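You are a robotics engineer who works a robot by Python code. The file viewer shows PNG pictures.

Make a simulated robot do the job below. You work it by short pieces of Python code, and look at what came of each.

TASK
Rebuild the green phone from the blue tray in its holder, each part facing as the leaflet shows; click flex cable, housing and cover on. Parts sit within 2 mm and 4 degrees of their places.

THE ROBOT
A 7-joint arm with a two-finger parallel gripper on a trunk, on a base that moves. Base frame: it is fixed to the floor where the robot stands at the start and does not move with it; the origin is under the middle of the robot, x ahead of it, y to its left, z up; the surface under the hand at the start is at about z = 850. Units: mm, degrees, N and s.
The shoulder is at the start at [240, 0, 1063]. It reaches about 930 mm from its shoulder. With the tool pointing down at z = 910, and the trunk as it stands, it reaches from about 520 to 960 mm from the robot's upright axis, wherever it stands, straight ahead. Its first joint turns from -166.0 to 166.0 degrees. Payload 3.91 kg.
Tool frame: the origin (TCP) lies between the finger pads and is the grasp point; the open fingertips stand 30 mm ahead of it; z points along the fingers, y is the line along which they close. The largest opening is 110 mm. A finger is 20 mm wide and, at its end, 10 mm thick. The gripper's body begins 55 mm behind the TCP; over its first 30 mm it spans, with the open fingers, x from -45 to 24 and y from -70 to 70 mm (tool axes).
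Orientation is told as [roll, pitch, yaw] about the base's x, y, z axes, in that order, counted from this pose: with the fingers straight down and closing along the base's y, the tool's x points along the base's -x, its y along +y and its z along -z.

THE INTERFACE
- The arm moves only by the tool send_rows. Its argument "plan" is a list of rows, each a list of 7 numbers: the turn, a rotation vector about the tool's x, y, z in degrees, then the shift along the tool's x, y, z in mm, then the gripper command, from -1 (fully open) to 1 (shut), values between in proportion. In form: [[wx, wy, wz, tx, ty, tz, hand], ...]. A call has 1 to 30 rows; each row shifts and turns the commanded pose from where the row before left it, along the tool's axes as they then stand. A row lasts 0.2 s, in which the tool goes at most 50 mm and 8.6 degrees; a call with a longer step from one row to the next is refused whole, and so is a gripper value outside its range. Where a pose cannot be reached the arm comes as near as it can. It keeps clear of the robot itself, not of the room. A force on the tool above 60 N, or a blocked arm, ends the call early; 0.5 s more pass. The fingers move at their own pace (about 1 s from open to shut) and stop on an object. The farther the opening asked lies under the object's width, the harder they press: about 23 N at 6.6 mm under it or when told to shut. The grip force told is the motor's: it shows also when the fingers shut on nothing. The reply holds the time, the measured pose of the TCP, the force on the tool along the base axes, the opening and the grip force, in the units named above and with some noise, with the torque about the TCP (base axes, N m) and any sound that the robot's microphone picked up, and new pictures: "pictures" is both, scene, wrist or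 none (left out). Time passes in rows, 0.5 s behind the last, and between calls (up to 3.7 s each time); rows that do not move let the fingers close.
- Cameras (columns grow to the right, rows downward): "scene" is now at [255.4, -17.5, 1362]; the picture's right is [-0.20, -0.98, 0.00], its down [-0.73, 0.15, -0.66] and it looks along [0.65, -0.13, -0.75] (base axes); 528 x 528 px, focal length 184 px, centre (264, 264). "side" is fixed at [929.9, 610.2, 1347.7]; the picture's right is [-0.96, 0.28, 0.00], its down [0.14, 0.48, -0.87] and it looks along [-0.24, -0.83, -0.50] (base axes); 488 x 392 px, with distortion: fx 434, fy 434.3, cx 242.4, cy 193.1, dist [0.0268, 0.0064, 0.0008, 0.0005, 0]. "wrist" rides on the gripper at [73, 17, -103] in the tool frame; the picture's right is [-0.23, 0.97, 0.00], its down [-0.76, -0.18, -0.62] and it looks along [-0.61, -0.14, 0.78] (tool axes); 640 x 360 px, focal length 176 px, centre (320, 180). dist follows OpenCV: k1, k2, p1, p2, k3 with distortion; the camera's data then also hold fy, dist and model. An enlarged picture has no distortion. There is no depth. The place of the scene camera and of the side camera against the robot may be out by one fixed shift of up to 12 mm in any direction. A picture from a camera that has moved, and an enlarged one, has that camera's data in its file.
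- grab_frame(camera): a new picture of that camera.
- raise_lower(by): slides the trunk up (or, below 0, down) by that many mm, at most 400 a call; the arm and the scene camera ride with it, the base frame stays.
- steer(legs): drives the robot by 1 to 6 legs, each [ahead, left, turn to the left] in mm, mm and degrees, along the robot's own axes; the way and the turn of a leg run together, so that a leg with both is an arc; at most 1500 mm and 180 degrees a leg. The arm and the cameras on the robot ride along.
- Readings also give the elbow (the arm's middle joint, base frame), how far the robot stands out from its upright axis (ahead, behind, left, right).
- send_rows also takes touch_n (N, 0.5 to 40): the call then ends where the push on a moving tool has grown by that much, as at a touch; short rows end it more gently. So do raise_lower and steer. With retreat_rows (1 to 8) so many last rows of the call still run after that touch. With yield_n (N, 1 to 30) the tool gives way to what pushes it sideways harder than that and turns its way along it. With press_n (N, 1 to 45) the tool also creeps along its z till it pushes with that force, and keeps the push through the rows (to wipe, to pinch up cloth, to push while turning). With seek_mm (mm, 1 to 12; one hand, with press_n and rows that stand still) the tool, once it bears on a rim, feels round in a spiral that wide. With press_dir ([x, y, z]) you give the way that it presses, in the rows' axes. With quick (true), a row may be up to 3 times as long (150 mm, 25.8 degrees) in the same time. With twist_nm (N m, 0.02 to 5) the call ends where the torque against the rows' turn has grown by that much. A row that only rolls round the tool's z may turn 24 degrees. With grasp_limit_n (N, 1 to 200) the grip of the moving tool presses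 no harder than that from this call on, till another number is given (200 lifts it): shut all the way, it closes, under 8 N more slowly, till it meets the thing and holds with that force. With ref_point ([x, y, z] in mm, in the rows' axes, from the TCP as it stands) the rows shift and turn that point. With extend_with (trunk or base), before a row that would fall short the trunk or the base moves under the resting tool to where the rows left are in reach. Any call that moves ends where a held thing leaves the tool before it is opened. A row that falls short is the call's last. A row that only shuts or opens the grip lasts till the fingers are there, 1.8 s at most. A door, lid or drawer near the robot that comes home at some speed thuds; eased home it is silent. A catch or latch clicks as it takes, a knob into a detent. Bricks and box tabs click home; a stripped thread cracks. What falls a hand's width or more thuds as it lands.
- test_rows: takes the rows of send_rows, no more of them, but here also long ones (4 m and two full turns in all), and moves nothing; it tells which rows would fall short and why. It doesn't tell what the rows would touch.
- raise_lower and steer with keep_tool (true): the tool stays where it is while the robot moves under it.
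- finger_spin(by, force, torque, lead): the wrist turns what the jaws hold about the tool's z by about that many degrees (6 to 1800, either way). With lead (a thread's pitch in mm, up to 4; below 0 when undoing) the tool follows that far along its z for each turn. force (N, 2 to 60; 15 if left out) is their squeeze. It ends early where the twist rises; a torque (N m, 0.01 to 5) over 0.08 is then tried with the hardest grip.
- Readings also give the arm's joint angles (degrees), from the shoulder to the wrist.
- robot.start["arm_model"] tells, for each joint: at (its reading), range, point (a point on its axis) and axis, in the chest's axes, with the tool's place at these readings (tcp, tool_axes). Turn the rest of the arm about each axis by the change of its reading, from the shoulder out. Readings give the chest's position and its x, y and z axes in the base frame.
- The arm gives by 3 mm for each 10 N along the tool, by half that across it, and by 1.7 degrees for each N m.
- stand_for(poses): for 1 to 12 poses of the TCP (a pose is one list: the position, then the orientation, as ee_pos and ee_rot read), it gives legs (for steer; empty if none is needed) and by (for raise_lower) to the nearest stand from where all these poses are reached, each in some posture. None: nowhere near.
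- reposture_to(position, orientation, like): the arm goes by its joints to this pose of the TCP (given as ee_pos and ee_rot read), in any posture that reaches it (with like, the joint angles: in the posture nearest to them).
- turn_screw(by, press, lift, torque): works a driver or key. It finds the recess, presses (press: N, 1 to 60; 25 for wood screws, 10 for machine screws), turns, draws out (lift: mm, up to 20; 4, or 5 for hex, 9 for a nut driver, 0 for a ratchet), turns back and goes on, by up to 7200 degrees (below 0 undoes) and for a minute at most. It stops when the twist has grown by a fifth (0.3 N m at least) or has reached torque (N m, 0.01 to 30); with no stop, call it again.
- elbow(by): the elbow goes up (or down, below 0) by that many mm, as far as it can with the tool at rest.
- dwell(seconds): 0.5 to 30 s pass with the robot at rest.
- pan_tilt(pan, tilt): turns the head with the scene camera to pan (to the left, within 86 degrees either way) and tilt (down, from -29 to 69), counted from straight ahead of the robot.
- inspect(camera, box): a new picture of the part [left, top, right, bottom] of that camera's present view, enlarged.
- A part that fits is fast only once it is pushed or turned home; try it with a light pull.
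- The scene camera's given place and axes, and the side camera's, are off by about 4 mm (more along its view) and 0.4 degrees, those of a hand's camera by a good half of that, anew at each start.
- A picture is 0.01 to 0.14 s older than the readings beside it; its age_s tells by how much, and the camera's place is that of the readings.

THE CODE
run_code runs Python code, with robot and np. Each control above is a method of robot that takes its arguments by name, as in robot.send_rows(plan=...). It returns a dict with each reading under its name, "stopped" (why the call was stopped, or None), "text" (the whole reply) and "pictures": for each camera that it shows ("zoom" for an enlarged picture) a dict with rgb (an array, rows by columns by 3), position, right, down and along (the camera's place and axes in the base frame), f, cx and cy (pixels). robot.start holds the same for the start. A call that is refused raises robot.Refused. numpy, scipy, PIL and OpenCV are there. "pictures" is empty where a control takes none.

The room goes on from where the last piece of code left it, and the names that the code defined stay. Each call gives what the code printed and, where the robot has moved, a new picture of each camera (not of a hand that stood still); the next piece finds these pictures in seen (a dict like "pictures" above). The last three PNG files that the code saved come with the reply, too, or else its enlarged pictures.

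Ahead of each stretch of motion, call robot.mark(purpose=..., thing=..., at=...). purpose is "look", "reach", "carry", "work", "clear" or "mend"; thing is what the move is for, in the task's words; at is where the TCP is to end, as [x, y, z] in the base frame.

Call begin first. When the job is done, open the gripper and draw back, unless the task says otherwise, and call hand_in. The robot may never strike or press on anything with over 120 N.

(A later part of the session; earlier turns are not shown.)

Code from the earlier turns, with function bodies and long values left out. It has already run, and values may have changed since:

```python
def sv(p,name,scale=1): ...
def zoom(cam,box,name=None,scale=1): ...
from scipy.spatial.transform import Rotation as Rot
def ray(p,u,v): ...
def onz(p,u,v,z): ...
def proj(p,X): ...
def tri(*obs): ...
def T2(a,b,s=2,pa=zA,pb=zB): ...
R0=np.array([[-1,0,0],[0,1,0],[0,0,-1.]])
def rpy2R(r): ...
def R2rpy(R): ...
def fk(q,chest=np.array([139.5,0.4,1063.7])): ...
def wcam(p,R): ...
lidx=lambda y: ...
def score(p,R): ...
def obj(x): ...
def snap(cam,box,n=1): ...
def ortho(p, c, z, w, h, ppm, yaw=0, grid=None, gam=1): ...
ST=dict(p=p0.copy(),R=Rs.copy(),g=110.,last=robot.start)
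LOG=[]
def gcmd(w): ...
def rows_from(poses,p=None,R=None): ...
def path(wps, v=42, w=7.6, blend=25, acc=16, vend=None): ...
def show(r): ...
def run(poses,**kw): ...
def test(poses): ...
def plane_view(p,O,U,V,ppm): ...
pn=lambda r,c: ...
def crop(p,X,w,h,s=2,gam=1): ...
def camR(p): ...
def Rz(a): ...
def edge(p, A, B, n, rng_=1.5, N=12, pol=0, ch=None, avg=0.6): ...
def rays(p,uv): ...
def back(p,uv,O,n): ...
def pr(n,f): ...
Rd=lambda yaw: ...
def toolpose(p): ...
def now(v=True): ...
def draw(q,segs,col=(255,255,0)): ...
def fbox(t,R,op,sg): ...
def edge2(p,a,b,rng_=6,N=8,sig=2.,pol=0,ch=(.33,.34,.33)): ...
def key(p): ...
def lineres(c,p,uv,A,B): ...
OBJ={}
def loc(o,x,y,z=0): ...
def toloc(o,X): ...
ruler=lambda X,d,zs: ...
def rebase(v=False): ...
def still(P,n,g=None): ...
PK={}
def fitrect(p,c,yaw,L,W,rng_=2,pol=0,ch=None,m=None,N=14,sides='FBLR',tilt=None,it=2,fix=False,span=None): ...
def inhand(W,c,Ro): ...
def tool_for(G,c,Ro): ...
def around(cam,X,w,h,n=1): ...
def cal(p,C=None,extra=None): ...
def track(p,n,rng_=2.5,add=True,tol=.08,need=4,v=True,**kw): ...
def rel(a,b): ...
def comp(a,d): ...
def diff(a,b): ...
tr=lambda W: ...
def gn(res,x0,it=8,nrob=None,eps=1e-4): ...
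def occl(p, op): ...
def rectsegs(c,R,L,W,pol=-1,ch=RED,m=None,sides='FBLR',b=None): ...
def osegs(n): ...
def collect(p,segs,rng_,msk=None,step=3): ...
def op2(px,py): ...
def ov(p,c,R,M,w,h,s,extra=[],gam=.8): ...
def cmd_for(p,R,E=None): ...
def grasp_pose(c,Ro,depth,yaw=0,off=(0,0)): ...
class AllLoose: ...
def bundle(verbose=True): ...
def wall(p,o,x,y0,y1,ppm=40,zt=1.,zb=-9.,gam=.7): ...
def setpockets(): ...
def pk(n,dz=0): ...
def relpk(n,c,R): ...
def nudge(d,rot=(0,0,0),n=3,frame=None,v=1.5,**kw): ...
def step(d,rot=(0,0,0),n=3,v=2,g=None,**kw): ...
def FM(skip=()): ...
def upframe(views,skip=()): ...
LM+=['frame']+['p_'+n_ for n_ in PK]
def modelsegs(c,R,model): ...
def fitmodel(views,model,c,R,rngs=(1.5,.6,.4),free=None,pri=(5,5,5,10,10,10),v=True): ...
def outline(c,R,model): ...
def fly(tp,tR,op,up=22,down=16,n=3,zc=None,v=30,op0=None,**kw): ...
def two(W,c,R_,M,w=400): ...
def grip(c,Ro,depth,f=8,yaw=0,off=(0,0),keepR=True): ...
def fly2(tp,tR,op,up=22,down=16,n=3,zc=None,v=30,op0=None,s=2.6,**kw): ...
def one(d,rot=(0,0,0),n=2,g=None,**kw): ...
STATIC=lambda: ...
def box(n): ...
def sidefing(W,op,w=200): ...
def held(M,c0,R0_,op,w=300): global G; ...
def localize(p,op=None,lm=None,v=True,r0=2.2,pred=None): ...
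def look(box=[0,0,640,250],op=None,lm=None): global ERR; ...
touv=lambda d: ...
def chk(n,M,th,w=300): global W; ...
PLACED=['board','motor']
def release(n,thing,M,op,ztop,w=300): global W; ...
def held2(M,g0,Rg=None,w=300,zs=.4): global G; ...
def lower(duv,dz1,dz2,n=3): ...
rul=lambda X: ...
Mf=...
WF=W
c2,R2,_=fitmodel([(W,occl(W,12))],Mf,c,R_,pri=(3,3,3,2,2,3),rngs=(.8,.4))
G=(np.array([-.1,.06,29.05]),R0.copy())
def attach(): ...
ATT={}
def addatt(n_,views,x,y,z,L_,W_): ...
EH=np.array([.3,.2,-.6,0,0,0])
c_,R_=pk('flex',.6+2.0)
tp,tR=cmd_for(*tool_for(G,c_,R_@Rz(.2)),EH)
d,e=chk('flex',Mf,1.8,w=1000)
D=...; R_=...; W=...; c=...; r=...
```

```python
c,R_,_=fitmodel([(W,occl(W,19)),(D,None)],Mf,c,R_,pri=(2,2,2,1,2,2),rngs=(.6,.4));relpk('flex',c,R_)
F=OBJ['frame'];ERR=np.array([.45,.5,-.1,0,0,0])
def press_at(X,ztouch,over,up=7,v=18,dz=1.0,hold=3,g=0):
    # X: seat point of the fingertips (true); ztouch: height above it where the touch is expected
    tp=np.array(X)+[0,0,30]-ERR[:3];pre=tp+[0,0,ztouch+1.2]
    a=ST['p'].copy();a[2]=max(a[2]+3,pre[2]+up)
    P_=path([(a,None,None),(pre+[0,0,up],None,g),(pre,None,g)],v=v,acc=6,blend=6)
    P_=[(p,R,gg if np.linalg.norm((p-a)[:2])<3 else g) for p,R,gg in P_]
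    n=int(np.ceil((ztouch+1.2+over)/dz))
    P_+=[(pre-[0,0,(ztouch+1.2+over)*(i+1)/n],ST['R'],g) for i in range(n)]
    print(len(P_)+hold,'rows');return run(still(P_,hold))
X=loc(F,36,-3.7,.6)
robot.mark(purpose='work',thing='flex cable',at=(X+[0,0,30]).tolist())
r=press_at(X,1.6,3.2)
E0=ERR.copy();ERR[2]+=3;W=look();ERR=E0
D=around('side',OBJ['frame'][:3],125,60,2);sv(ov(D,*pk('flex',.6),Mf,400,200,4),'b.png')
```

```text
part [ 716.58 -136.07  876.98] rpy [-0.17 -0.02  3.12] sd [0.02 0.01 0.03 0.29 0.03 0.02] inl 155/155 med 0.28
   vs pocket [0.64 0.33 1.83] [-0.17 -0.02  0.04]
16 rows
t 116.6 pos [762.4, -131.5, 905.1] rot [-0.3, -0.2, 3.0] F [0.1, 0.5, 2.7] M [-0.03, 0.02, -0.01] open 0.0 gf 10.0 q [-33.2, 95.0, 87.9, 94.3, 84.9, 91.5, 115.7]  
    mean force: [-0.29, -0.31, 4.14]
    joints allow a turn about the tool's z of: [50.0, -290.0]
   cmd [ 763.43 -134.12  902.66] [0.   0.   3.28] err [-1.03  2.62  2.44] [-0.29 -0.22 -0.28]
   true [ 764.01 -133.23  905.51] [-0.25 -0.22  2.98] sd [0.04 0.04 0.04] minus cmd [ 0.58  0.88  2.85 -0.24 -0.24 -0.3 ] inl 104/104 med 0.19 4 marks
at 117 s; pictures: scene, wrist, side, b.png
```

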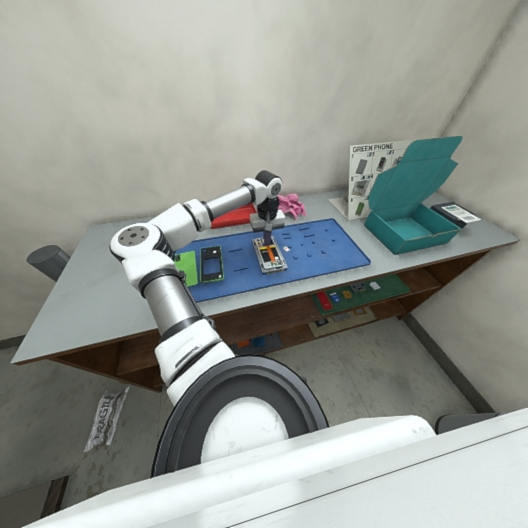

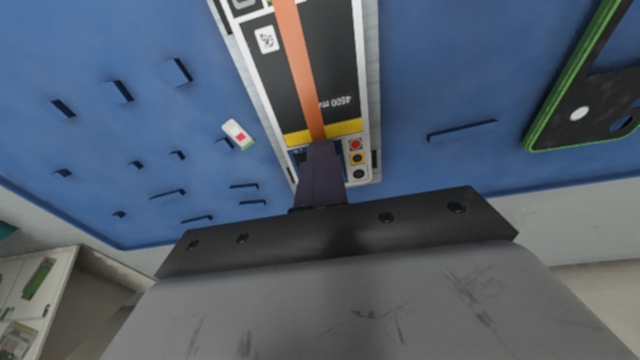

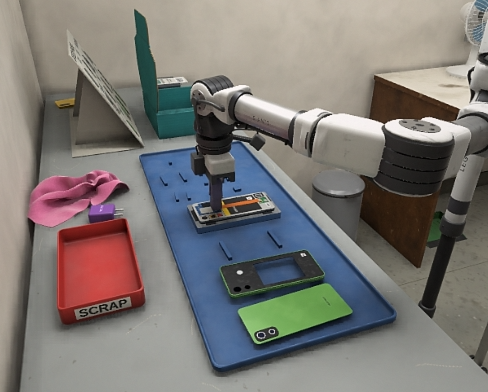

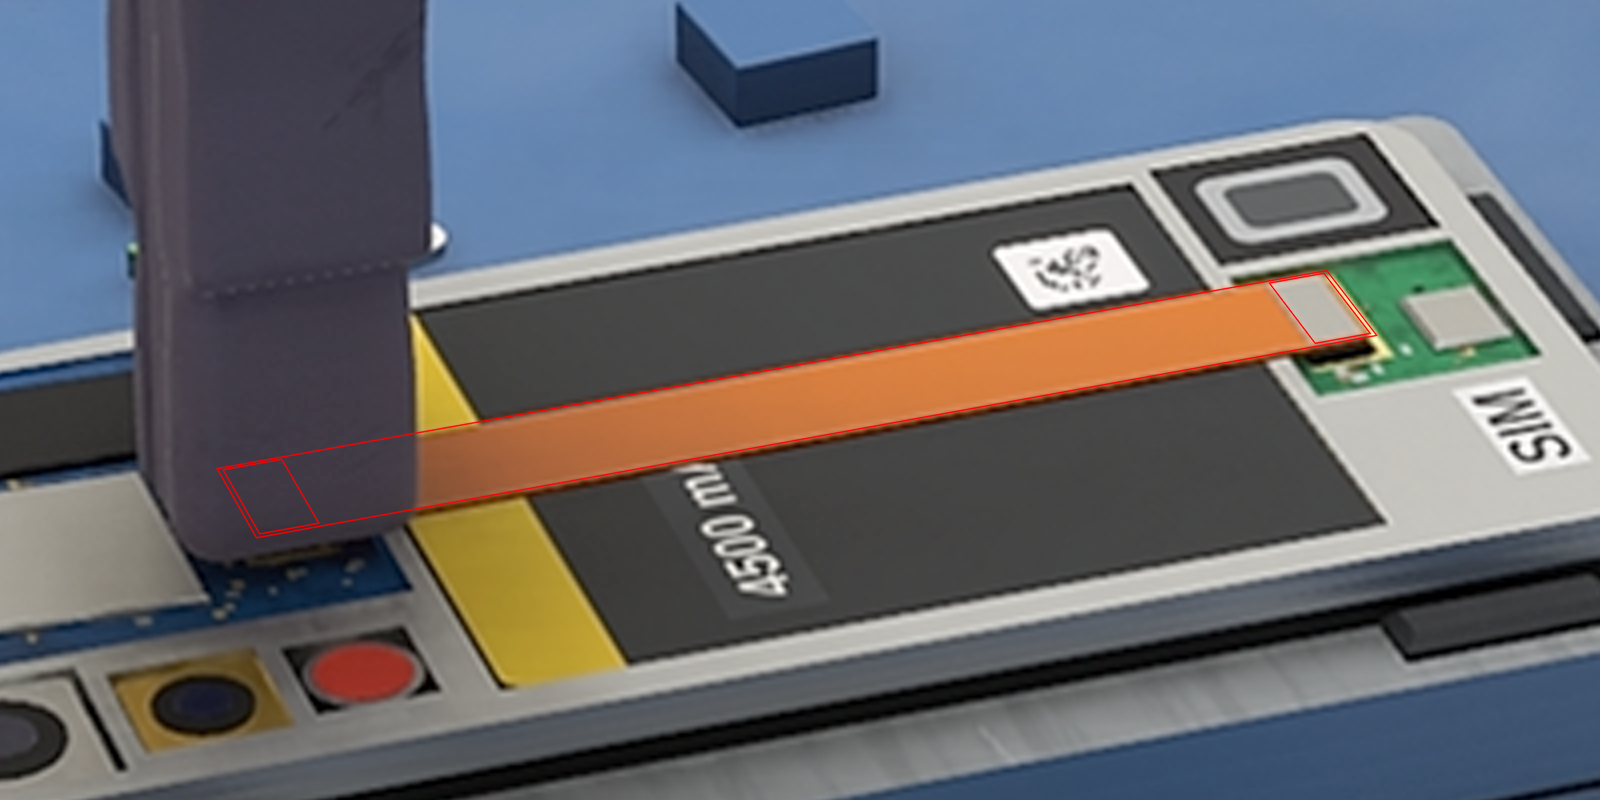

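```python
print(r['text']);print([ (i,k) for i,(_,q) in enumerate(LOG) for k in q if k not in LOG[3][1] and k!='mean force'])
c,R_,_=fitmodel([(W,occl(W,0)),(D,None)],[Mf[0],Mf[2]],*pk('flex',.6),pri=(2,2,2,1,2,2),rngs=(.6,.4));relpk('flex',c,R_)
```

```text
time: 116.6
ee_pos: [762.4, -131.5, 905.1]
ee_rot: [-0.3, -0.2, 3.0]
ft_force: [0.1, 0.5, 2.7]
mean force: [-0.29, -0.31, 4.14]
wrist_torque: [-0.03, 0.02, -0.01]
opening: 0.0
gripper_force: 10.0
joint angles: [-33.2, 95.0, 87.9, 94.3, 84.9, 91.5, 115.7]
elbow: [560.8, 166.1, 1096.5]
joints allow a turn about the tool's z of: [50.0, -290.0]
trunk travel left (down, up): [-578.0, 105.0]
robot x, y, heading: [-2.0, -3.2, 0.3]
stands out: [812.0, 340.0, 340.0, 340.0]
chest position: [139.4, -0.3, 1062.9]
chest axes: [[1.0, 0.0, 0.0003], [0.0, 1.0, -0.0001], [-0.0003, 0.0001, 1.0]]
head pan, tilt: [-11.6, 48.5]
[]
   part [ 716.26 -136.08  875.74] rpy [0.27 0.02 3.13] sd [0.11 0.02 0.05 0.33 0.1  0.04] inl 69/69 med 0.09
   vs pocket [0.32 0.35 0.58] [0.27 0.02 0.05]
at 117 s; pictures: none, as the robot has not moved
```

```python
r=robot.send_rows(plan=[[0,0,0,0,0,0,1]]*6,press_n=12);ST['last']=r;LOG.append((None,r));print(r['text'])
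```

```text
time: 118.1
ee_pos: [762.3, -131.5, 904.9]
ee_rot: [-0.3, -0.3, 3.0]
ft_force: [0.0, 1.0, 11.4]
mean force: [0.26, 0.29, 10.96]
wrist_torque: [0.0, 0.04, -0.03]
opening: 0.0
gripper_force: 10.2
joint angles: [-33.2, 95.0, 87.9, 94.3, 85.0, 91.4, 115.7]
elbow: [560.8, 166.1, 1096.5]
joints allow a turn about the tool's z of: [50.0, -290.0]
trunk travel left (down, up): [-578.0, 105.0]
robot x, y, heading: [-2.0, -3.2, 0.3]
stands out: [812.0, 340.0, 340.0, 340.0]
chest position: [139.2, -1.1, 1064.3]
chest axes: [[1.0, 0.0, 0.0009], [0.0, 1.0, -0.0002], [-0.0009, 0.0002, 1.0]]
head pan, tilt: [-11.6, 48.5]
at 118 s; pictures: scene, wrist, side
```

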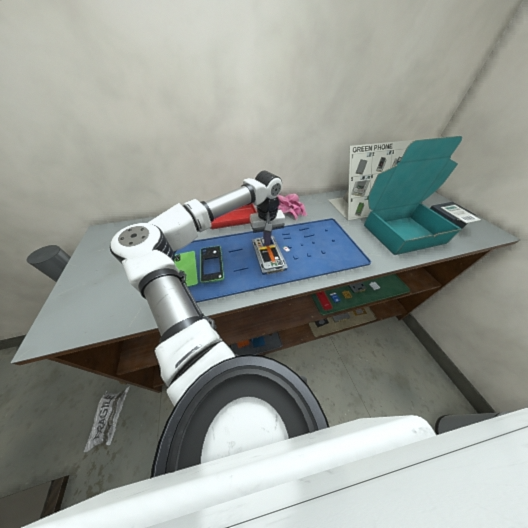

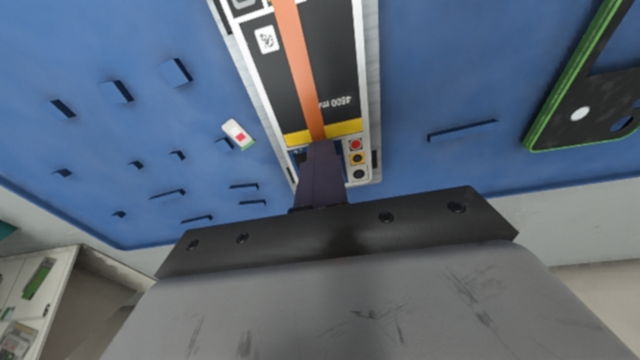

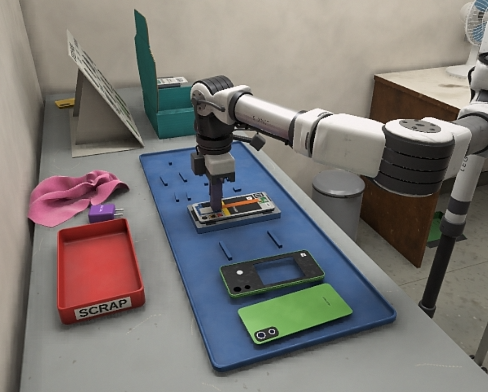

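```python
ST['p']=ST['p']-[0,0,1.5];ST['g']=0
X=loc(F,-60,-3.9,.6);robot.mark(purpose='work',thing='flex cable',at=(X+[0,0,30]).tolist())
tp=X+[0,0,30]-ERR[:3]
a=ST['p'].copy();a[2]=tp[2]+11
r=run(still(path([(a,None,0),(tp+[0,0,10],None,0),(tp+[0,0,5],None,0)],v=18,acc=6,blend=5),2))
t_,R_=now();ERR[2]=t_[2]-ST['p'][2]
W=look();D=around('side',OBJ['frame'][:3],125,60,2)
c,R_,_=fitmodel([(W,occl(W,0)),(D,None)],Mf[:2],*pk('flex',.6),pri=(2,2,2,1,2,2),rngs=(1.5,.6,.4));relpk('flex',c,R_)
sv(ov(D,*pk('flex',.6),Mf,400,200,4),'b.png')
```

```text
t 120.6 pos [667.2, -137.9, 908.6] rot [-0.3, -0.2, 3.0] F [0.2, 1.1, 1.4] M [0.0, 0.0, 0.01] open 0.0 gf 11.0 q [-39.6, 96.1, 86.2, 113.9, 83.1, 90.8, 102.3]  
    mean force: [0.21, -0.11, -0.31]
    joints allow a turn about the tool's z of: [70.0, -280.0]
   cmd [ 667.58 -139.47  910.86] [0.   0.   3.28] err [-0.38  1.57 -2.26] [-0.29 -0.22 -0.28]
   cam-pose [ 668.08 -137.8   908.9 ] [-0.23 -0.26  3.04] minus cmd [ 0.51  1.67 -1.96] [-0.21 -0.27 -0.24]
   true [ 668.42 -138.47  909.02] [-0.18 -0.26  3.01] sd [0.02 0.02 0.04] minus cmd [ 0.85  1.   -1.84 -0.16 -0.27 -0.26] inl 142/142 med 0.21 5 marks
   part [ 715.91 -136.81  876.5 ] rpy [0.01 0.41 2.52] sd [0.42 1.65 1.04 0.97 0.55 0.82] inl 44/44 med 0.17
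   vs pocket [-0.07 -0.36  1.34] [ 0.01  0.41 -0.56]
at 121 s; pictures: scene, wrist, side, b.png
```

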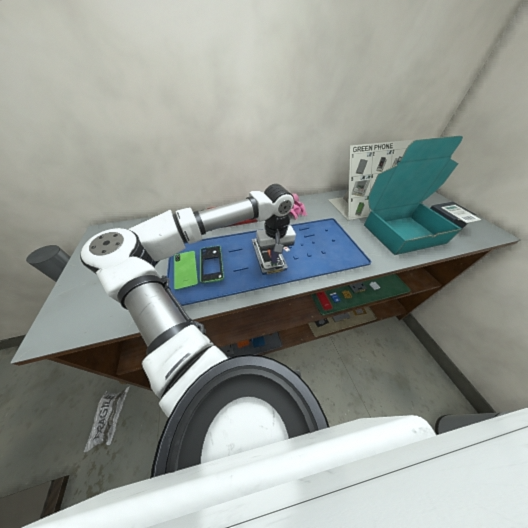

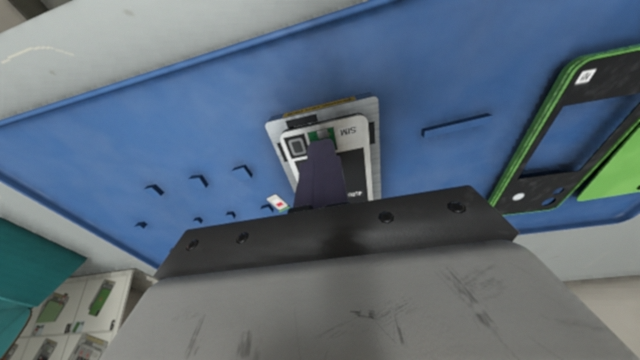

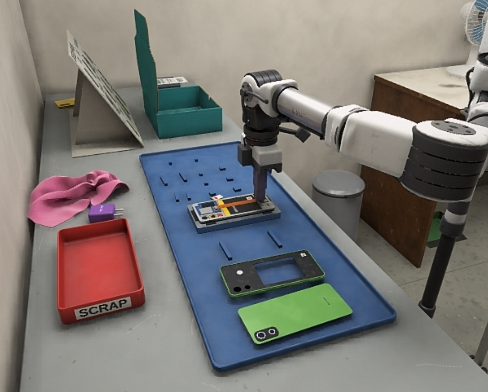

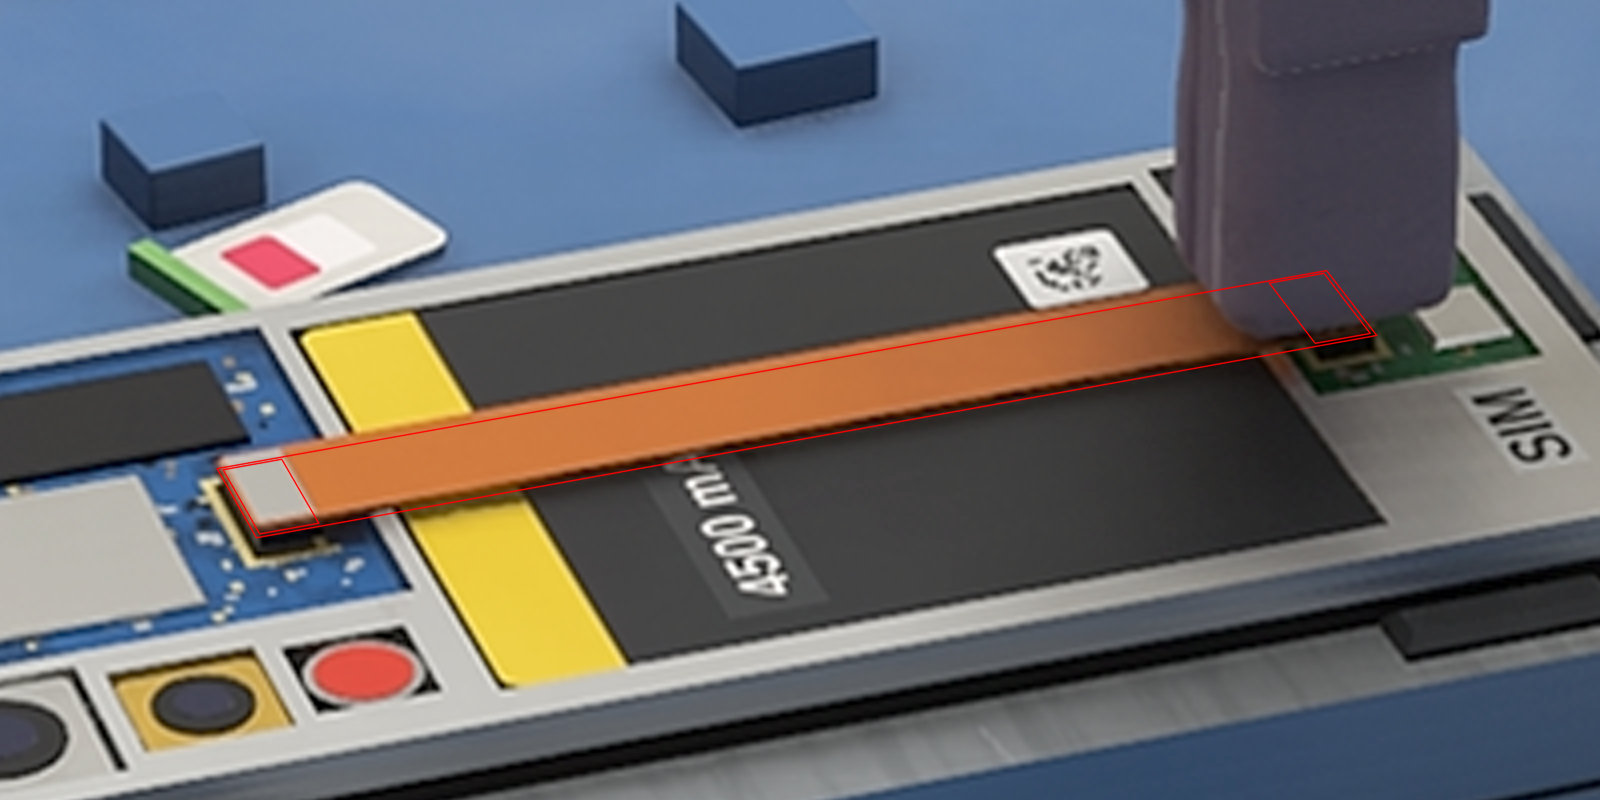

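```python
def pressn(f,n=7):
    r=robot.send_rows(plan=[[0,0,0,0,0,0,gcmd(ST['g'])]]*n,press_n=f);ST['last']=r;LOG.append((None,r));show(r);return r
r=run([(ST['p']-[0,0,1.5],ST['R'],0),(ST['p']-[0,0,3],ST['R'],0)])
r=pressn(15)
t_,R_=now();ERR[2]=t_[2]-ST['p'][2]
W=look();D=around('side',OBJ['frame'][:3],125,60,2)
sv(ov(D,*pk('flex',.6),Mf,400,200,4),'b.png')
```

```text
t 121.3 pos [668.0, -136.0, 906.4] rot [-0.3, -0.2, 3.0] F [0.3, -1.4, 1.1] M [0.0, -0.03, -0.02] open 0.0 gf 9.7 q [-39.6, 95.9, 86.5, 114.0, 83.4, 90.6, 102.3]  
    joints allow a turn about the tool's z of: [70.0, -280.0]
   cmd [ 667.58 -139.47  907.86] [0.   0.   3.28] err [ 0.42  3.47 -1.46] [-0.29 -0.22 -0.28]
t 122.8 pos [667.9, -137.2, 904.8] rot [-0.3, -0.7, 3.1] F [-0.8, 0.4, 15.1] M [0.0, -0.05, 0.0] open 0.0 gf 10.4 q [-39.6, 95.8, 86.7, 114.1, 83.8, 90.3, 102.2]  
    mean force: [-0.75, 0.8, 12.66]
    joints allow a turn about the tool's z of: [70.0, -280.0]
   cam-pose [ 668.65 -139.08  904.78] [-0.14 -0.58  3.06] minus cmd [ 1.07  0.38 -3.07] [-0.11 -0.58 -0.22]
   true [ 668.54 -138.45  905.22] [-0.29 -0.6   3.02] sd [0.02 0.02 0.04] minus cmd [ 0.96  1.02 -2.64 -0.25 -0.61 -0.26] inl 136/136 med 0.27 5 marks
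   moved uv [ 0.11  0.04 -3.8 ] [-0.02 -0.36  0.  ]
at 123 s; pictures: scene, wrist, side, b.png
```

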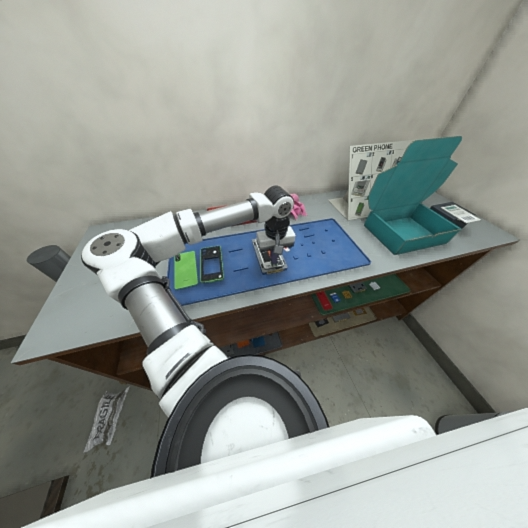

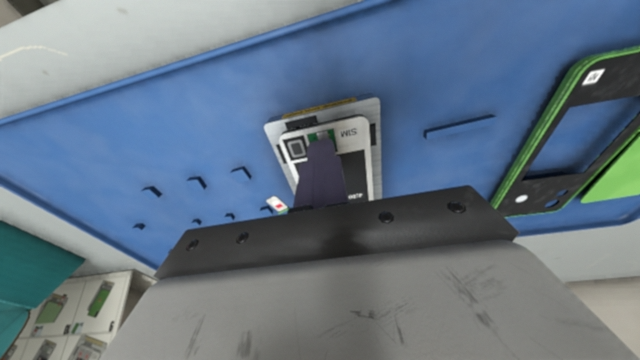

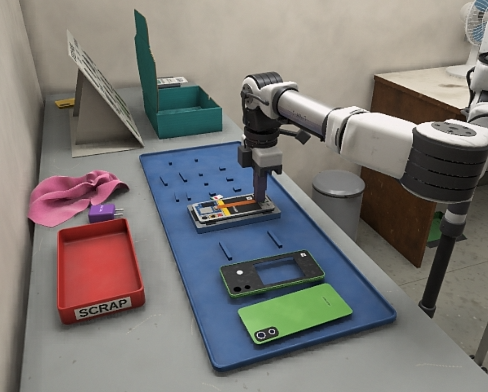

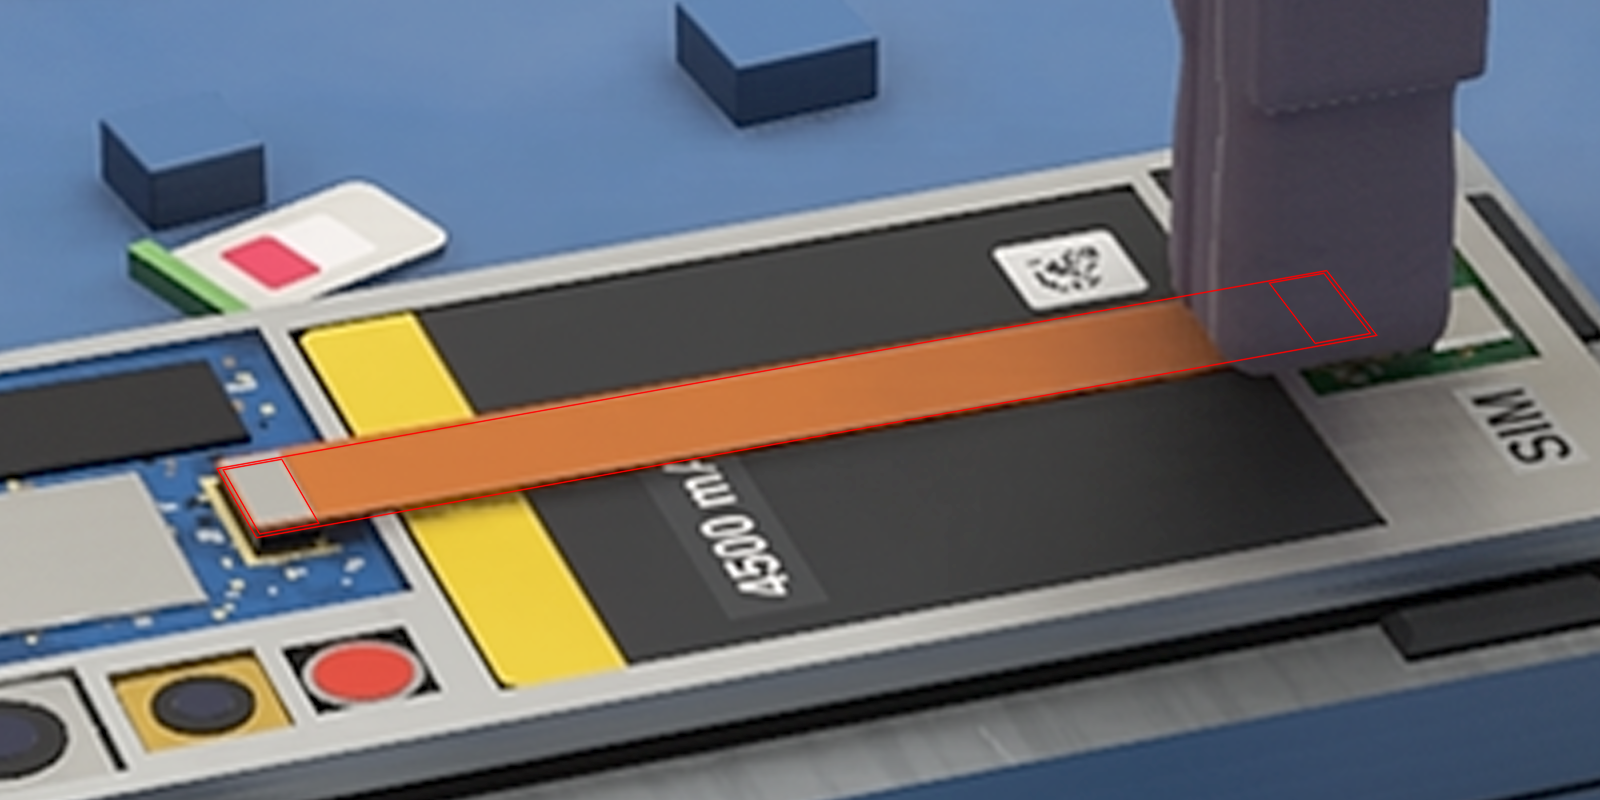

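```python
def resync(f):
    # after press_n: commanded height is about f/2.3 mm under the true one
    ST['p']=ST['p'].copy();ST['p'][2]=W['t'][2]-f/2.3;ERR[2]=0
resync(15)
X=loc(F,-12,-3.7,.6);robot.mark(purpose='work',thing='flex cable',at=(X+[0,0,30]).tolist())
tp=X+[0,0,30]-ERR[:3]
a=ST['p'].copy();a[2]=tp[2]+11
r=run(still(path([(a,None,0),(tp+[0,0,10],None,0),(tp+[0,0,4],None,0)],v=18,acc=6,blend=5),1))
t_,R_=now()
D=around('side',OBJ['frame'][:3],125,60,2);sv(ov(D,*pk('flex',.6),Mf,400,140,4),'a.png')
r=pressn(15,9)
t_,R_=now();ERR[2]=t_[2]-ST['p'][2]
W=look();D=around('side',OBJ['frame'][:3],125,60,2)
sv(ov(D,*pk('flex',.6),Mf,400,140,4),'b.png')
```

```text
t 124.7 pos [715.0, -133.9, 910.2] rot [-0.2, -0.2, 3.0] F [0.4, 0.1, -0.2] M [0.0, -0.01, -0.02] open 0.0 gf 10.1 q [-36.7, 96.0, 87.1, 104.6, 83.7, 91.1, 108.9]  
    joints allow a turn about the tool's z of: [60.0, -290.0]
   cmd [ 714.98 -137.21  909.76] [0.   0.   3.28] err [0.02 3.31 0.44] [-0.19 -0.21 -0.28]
   cam-pose [ 718.04 -134.45  908.48] [ 0.01 -0.3   3.05] minus cmd [ 3.06  2.76 -1.27] [ 0.03 -0.3  -0.23]
t 126.7 pos [715.2, -135.3, 904.7] rot [-0.2, -0.5, 3.1] F [0.3, -0.4, 15.3] M [0.05, 0.03, 0.01] open 0.0 gf 10.1 q [-36.8, 95.6, 87.6, 104.7, 84.2, 90.6, 108.8]  
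    mean force: [0.2, 0.27, 12.52]
    joints allow a turn about the tool's z of: [60.0, -290.0]
   cam-pose [ 715.8  -135.92  905.04] [-0.29 -0.43  3.01] minus cmd [ 0.81  1.29 -4.71] [-0.27 -0.45 -0.26]
   true [ 715.48 -136.14  905.43] [-0.29 -0.37  2.98] sd [0.03 0.02 0.04] minus cmd [ 0.49  1.07 -4.33 -0.27 -0.38 -0.3 ] inl 114/129 med 0.25 5 marks
at 127 s; pictures: scene, wrist, side, a.png, b.png
```

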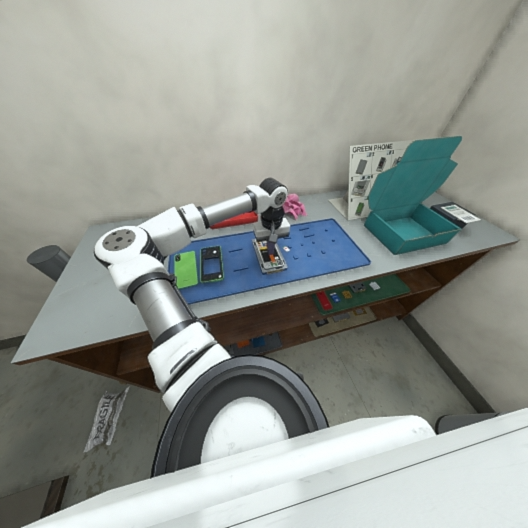

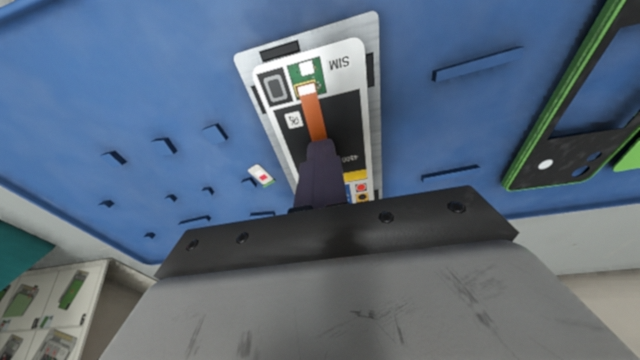

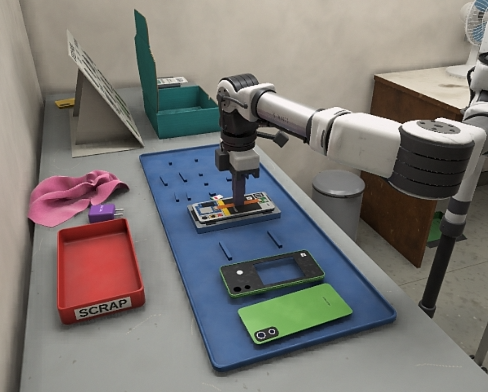

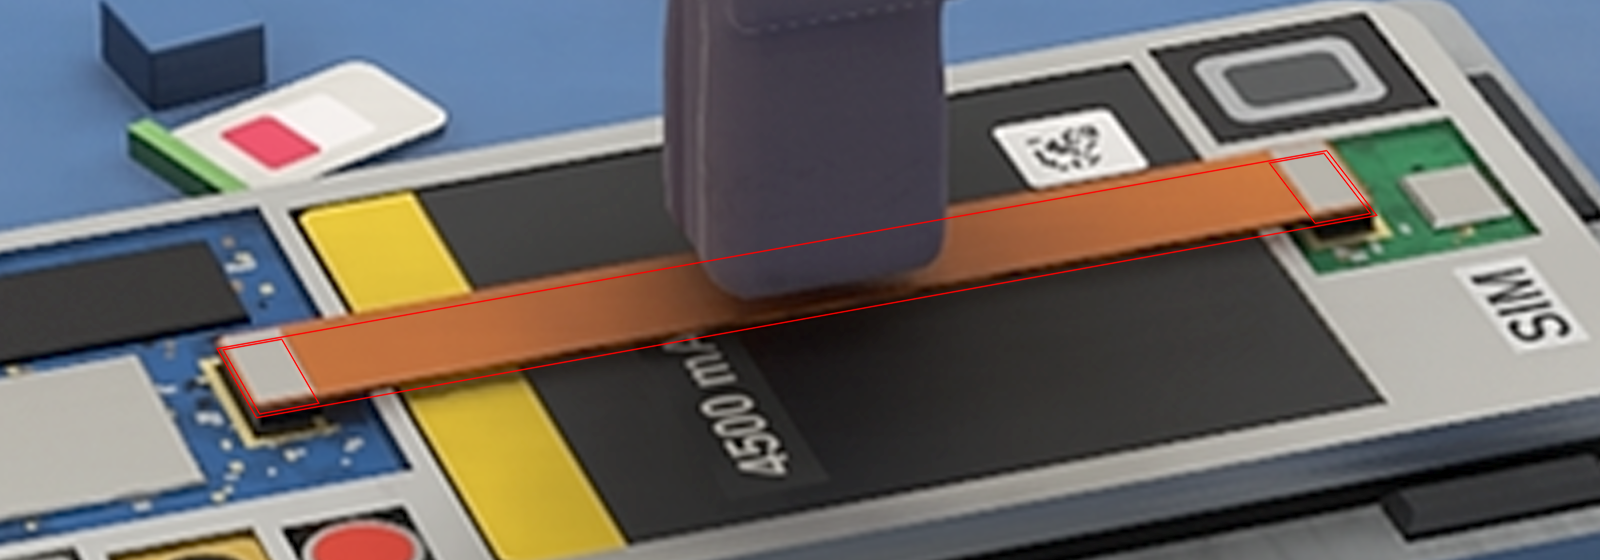

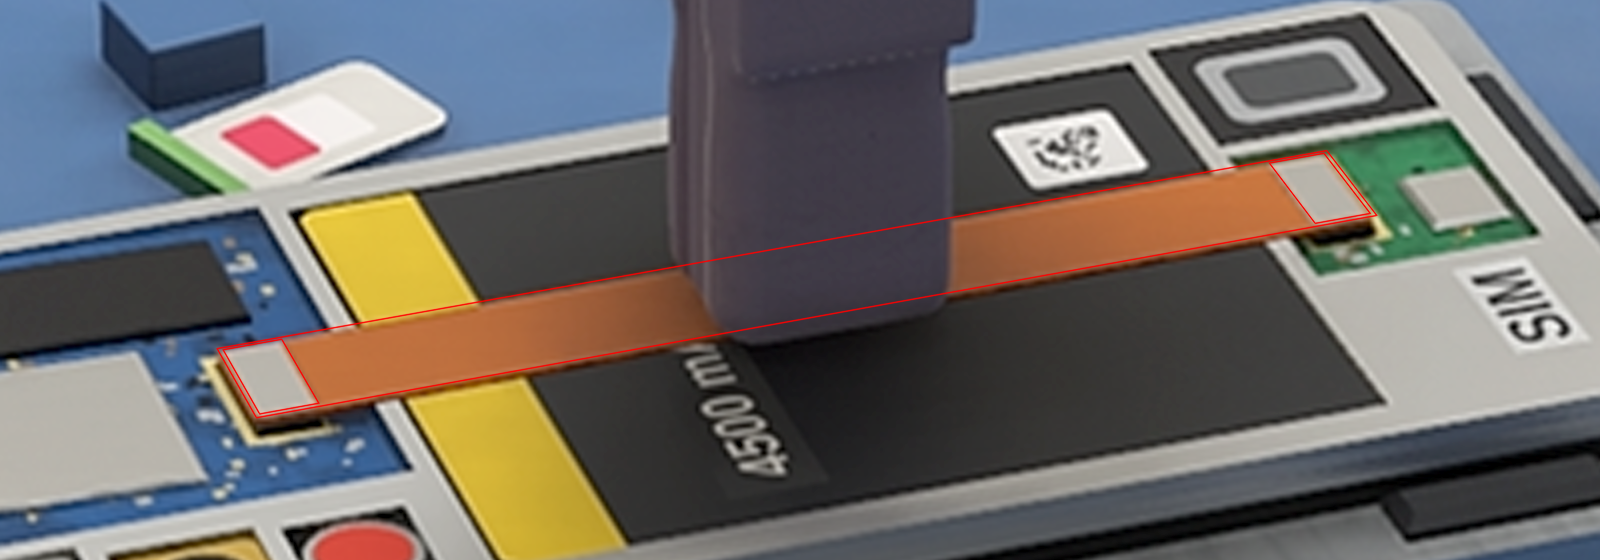

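```python
import inspect as _i
D=around('side',OBJ['frame'][:3],125,60,2); sv(ov(D,*pk('flex',.6),Mf,400,140,4),'b.png')
p=robot.grab_frame(camera='wrist')['pictures']['wrist']; sv(p['rgb'],'a.png')
p=robot.grab_frame(camera='scene')['pictures']['scene']; sv(p['rgb'],'c.png')
print(Mf)
for c_,r in LOG[-8:]: print(r['text'].replace('\n',' | ')[:330]);print()
```

```text
[{'x': 0, 'y': 0, 'z': 0, 'L': np.float64(103.19125045426453), 'W': np.float64(12.11049762267289)}, {'x': np.float64(48.53831215109783), 'y': 0, 'z': 0.05, 'L': np.float64(5.287448028028892), 'W': np.float64(11.238777577724619), 'pol': -1, 'ch': (0, 0, 1), 'b': 0}, {'x': np.float64(-48.534626510107735), 'y': 0, 'z': 0.05, 'L': np.float64(5.233677678127928), 'W': np.float64(11.230364130462993), 'pol': -1, 'ch': (0, 0, 1), 'b': 0}]
time: 113.3 | ee_pos: [716.5, -135.4, 905.3] | ee_rot: [0.0, -0.1, 3.2] | ft_force: [-0.9, 0.1, -0.4] | mean force: [-0.06, 0.17, 0.25] | wrist_torque: [-0.01, -0.01, -0.03] | opening: 19.6 | gripper_force: 0.1 | joint angles: [-36.7, 95.2, 87.1, 104.6, 84.3, 91.4, 108.8] | elbow: [548.3, 186.0, 1096.5] | joints allow a turn abo

time: 116.6 | ee_pos: [762.4, -131.5, 905.1] | ee_rot: [-0.3, -0.2, 3.0] | ft_force: [0.1, 0.5, 2.7] | mean force: [-0.29, -0.31, 4.14] | wrist_torque: [-0.03, 0.02, -0.01] | opening: 0.0 | gripper_force: 10.0 | joint angles: [-33.2, 95.0, 87.9, 94.3, 84.9, 91.5, 115.7] | elbow: [560.8, 166.1, 1096.5] | joints allow a turn about

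time: 118.1 | ee_pos: [762.3, -131.5, 904.9] | ee_rot: [-0.3, -0.3, 3.0] | ft_force: [0.0, 1.0, 11.4] | mean force: [0.26, 0.29, 10.96] | wrist_torque: [0.0, 0.04, -0.03] | opening: 0.0 | gripper_force: 10.2 | joint angles: [-33.2, 95.0, 87.9, 94.3, 85.0, 91.4, 115.7] | elbow: [560.8, 166.1, 1096.5] | joints allow a turn about t

time: 120.6 | ee_pos: [667.2, -137.9, 908.6] | ee_rot: [-0.3, -0.2, 3.0] | ft_force: [0.2, 1.1, 1.4] | mean force: [0.21, -0.11, -0.31] | wrist_torque: [0.0, 0.0, 0.01] | opening: 0.0 | gripper_force: 11.0 | joint angles: [-39.6, 96.1, 86.2, 113.9, 83.1, 90.8, 102.3] | elbow: [537.4, 203.5, 1105.7] | joints allow a turn about th

time: 121.3 | ee_pos: [668.0, -136.0, 906.4] | ee_rot: [-0.3, -0.2, 3.0] | ft_force: [0.3, -1.4, 1.1] | wrist_torque: [0.0, -0.03, -0.02] | opening: 0.0 | gripper_force: 9.7 | joint angles: [-39.6, 95.9, 86.5, 114.0, 83.4, 90.6, 102.3] | elbow: [536.9, 200.3, 1100.4] | joints allow a turn about the tool's z of: [70.0, -280.0] | 

time: 122.8 | ee_pos: [667.9, -137.2, 904.8] | ee_rot: [-0.3, -0.7, 3.1] | ft_force: [-0.8, 0.4, 15.1] | mean force: [-0.75, 0.8, 12.66] | wrist_torque: [0.0, -0.05, 0.0] | opening: 0.0 | gripper_force: 10.4 | joint angles: [-39.6, 95.8, 86.7, 114.1, 83.8, 90.3, 102.2] | elbow: [537.6, 202.9, 1100.9] | joints allow a turn about 

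time: 124.7 | ee_pos: [715.0, -133.9, 910.2] | ee_rot: [-0.2, -0.2, 3.0] | ft_force: [0.4, 0.1, -0.2] | wrist_torque: [0.0, -0.01, -0.02] | opening: 0.0 | gripper_force: 10.1 | joint angles: [-36.7, 96.0, 87.1, 104.6, 83.7, 91.1, 108.9] | elbow: [549.8, 187.6, 1102.1] | joints allow a turn about the tool's z of: [60.0, -290.0] |

time: 126.7 | ee_pos: [715.2, -135.3, 904.7] | ee_rot: [-0.2, -0.5, 3.1] | ft_force: [0.3, -0.4, 15.3] | mean force: [0.2, 0.27, 12.52] | wrist_torque: [0.05, 0.03, 0.01] | opening: 0.0 | gripper_force: 10.1 | joint angles: [-36.8, 95.6, 87.6, 104.7, 84.2, 90.6, 108.8] | elbow: [548.7, 186.9, 1102.8] | joints allow a turn about
at 127 s; pictures: b.png, a.png, c.png
```

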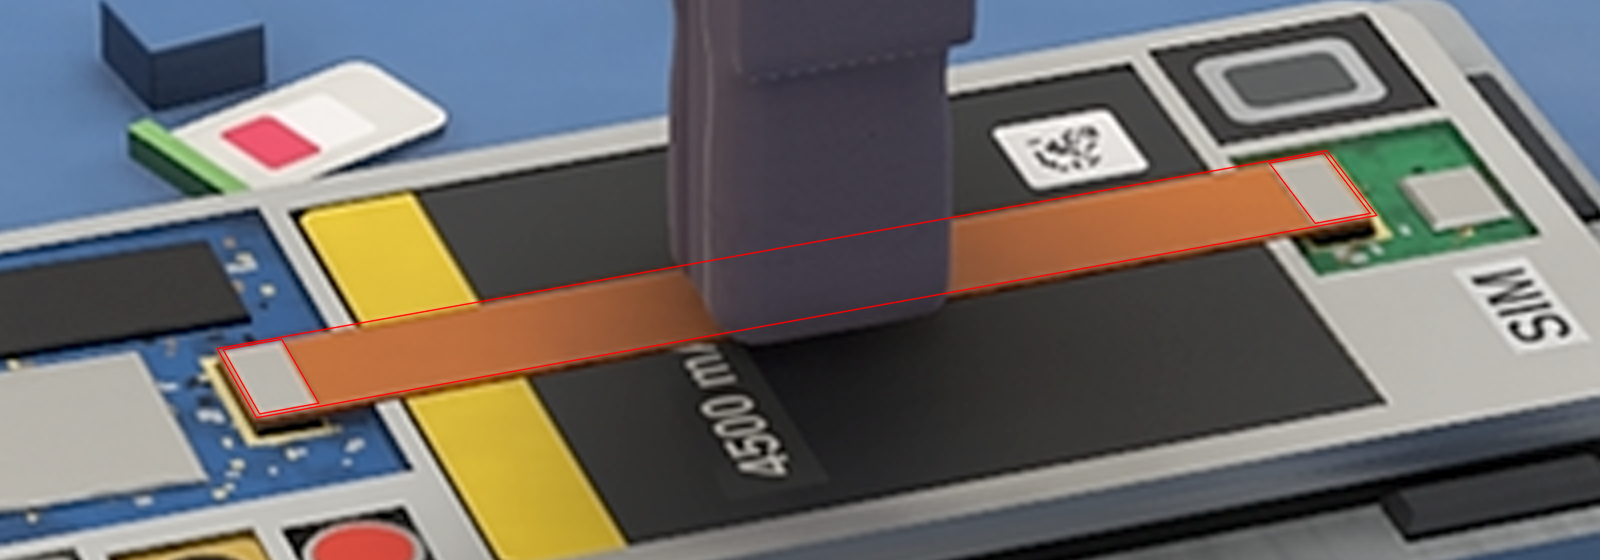

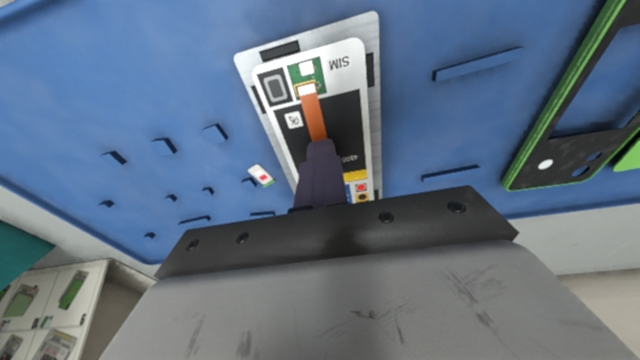

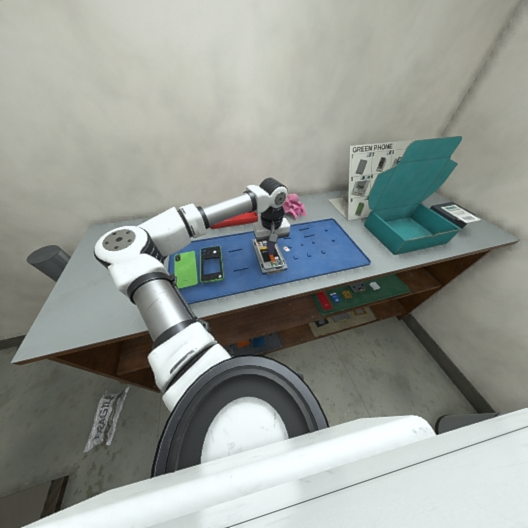

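```python
robot.mark(purpose='work',thing='flex cable',at=[715.5,-136.1,905.4])
r=pressn(24,5)
W=look(lm=STATIC());resync(24)
print(W['t'],ST['p'])
D=around('side',OBJ['frame'][:3],125,60,2); sv(ov(D,*pk('flex',.6),Mf,400,140,4),'b.png')
```

```text
t 128.0 pos [715.1, -135.4, 904.5] rot [-0.3, -0.6, 3.1] F [0.4, 1.5, 23.2] M [0.04, 0.06, 0.04] open 0.0 gf 10.0 q [-36.8, 95.6, 87.6, 104.7, 84.3, 90.5, 108.8]  
    mean force: [0.35, 0.68, 22.05]
    joints allow a turn about the tool's z of: [60.0, -290.0]
   true [ 715.32 -136.22  905.15] [-0.35 -0.58  3.02] sd [0.04 0.02 0.04] minus cmd [ 0.34  0.99 -4.6  -0.32 -0.6  -0.26] inl 86/86 med 0.17 3 marks
   moved uv [-0.13 -0.11 -0.28] [-0.   -0.22  0.04]
[ 715.32 -136.22  905.15] [ 714.98 -137.21  894.72]
at 128 s; pictures: scene, wrist, side, b.png
```

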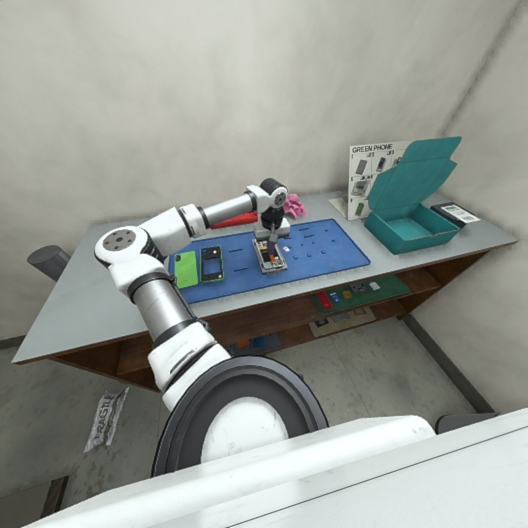

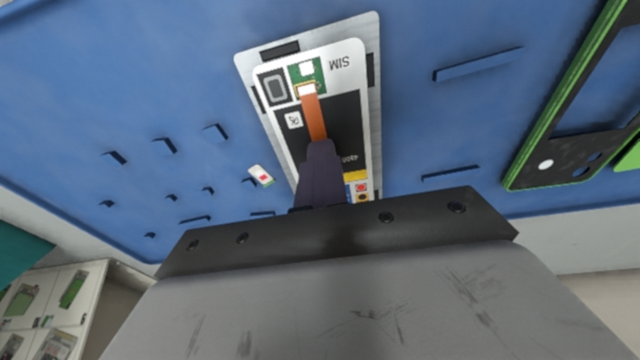

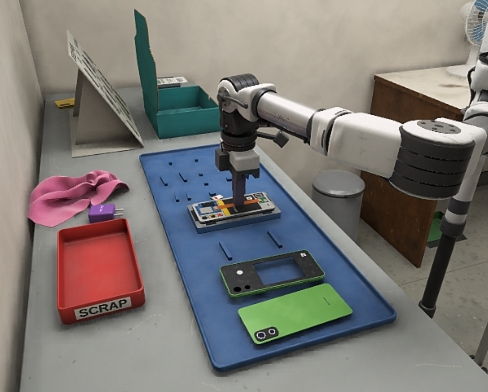

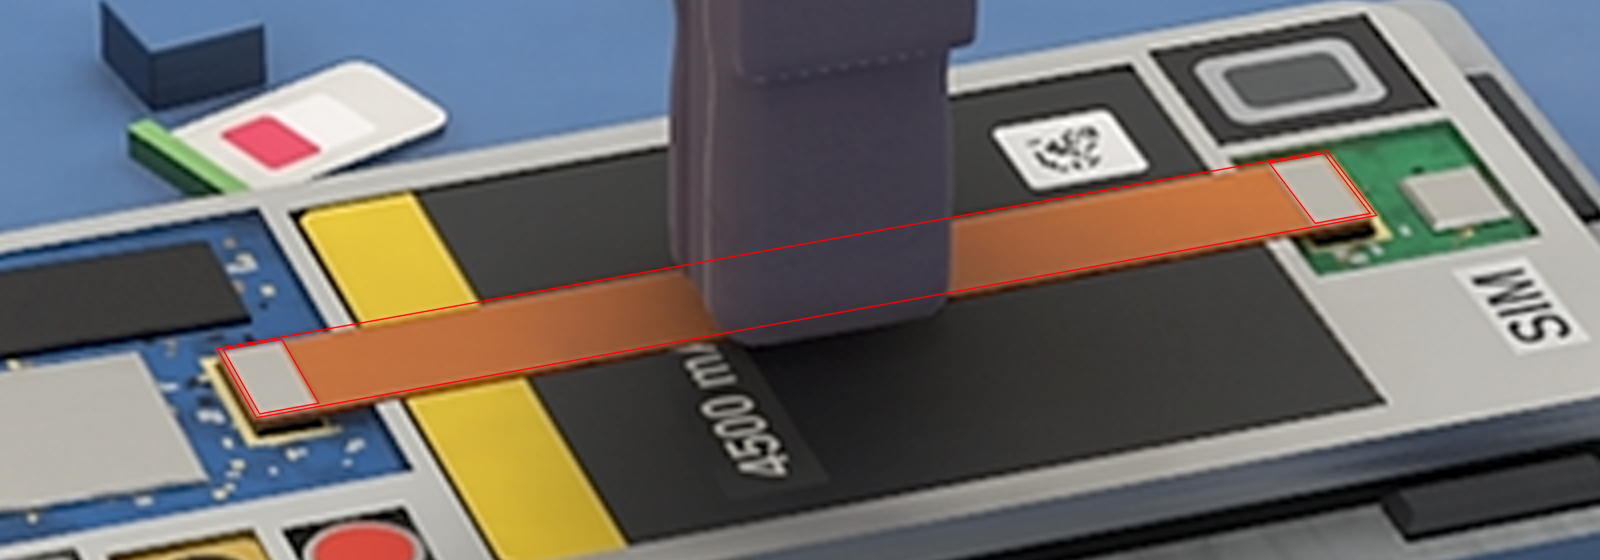

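```python
robot.mark(purpose='clear',thing='flex cable',at=[715.5,-136.1,916])
run(still(path([(ST['p']+[0,0,21],None,None)],v=12,acc=6),3))
W=look(lm=STATIC())
D=around('side',OBJ['frame'][:3],125,60,2); sv(ov(D,*pk('flex',.6),Mf,400,140,4),'b.png')
```

```text
t 129.5 pos [715.4, -136.0, 913.7] rot [-0.2, -0.3, 2.9] F [0.0, -0.2, 0.1] M [-0.03, 0.01, -0.02] open 0.0 gf 10.5 q [-36.7, 96.4, 86.7, 104.5, 83.1, 91.3, 108.9]  
    mean force: [0.27, -0.09, 0.19]
    joints allow a turn about the tool's z of: [60.0, -290.0]
   cmd [ 714.98 -137.21  915.72] [0.   0.   3.28] err [ 0.42  1.21 -2.02] [-0.18 -0.31 -0.38]
   true [ 715.64 -136.47  914.79] [-0.22 -0.29  2.99] sd [0.05 0.02 0.04] minus cmd [ 0.66  0.74 -0.93 -0.21 -0.3  -0.28] inl 94/94 med 0.15 3 marks
   moved uv [ 0.37 -0.18  9.64] [ 0.05  0.32 -0.02]
at 130 s; pictures: scene, wrist, side, b.png
```

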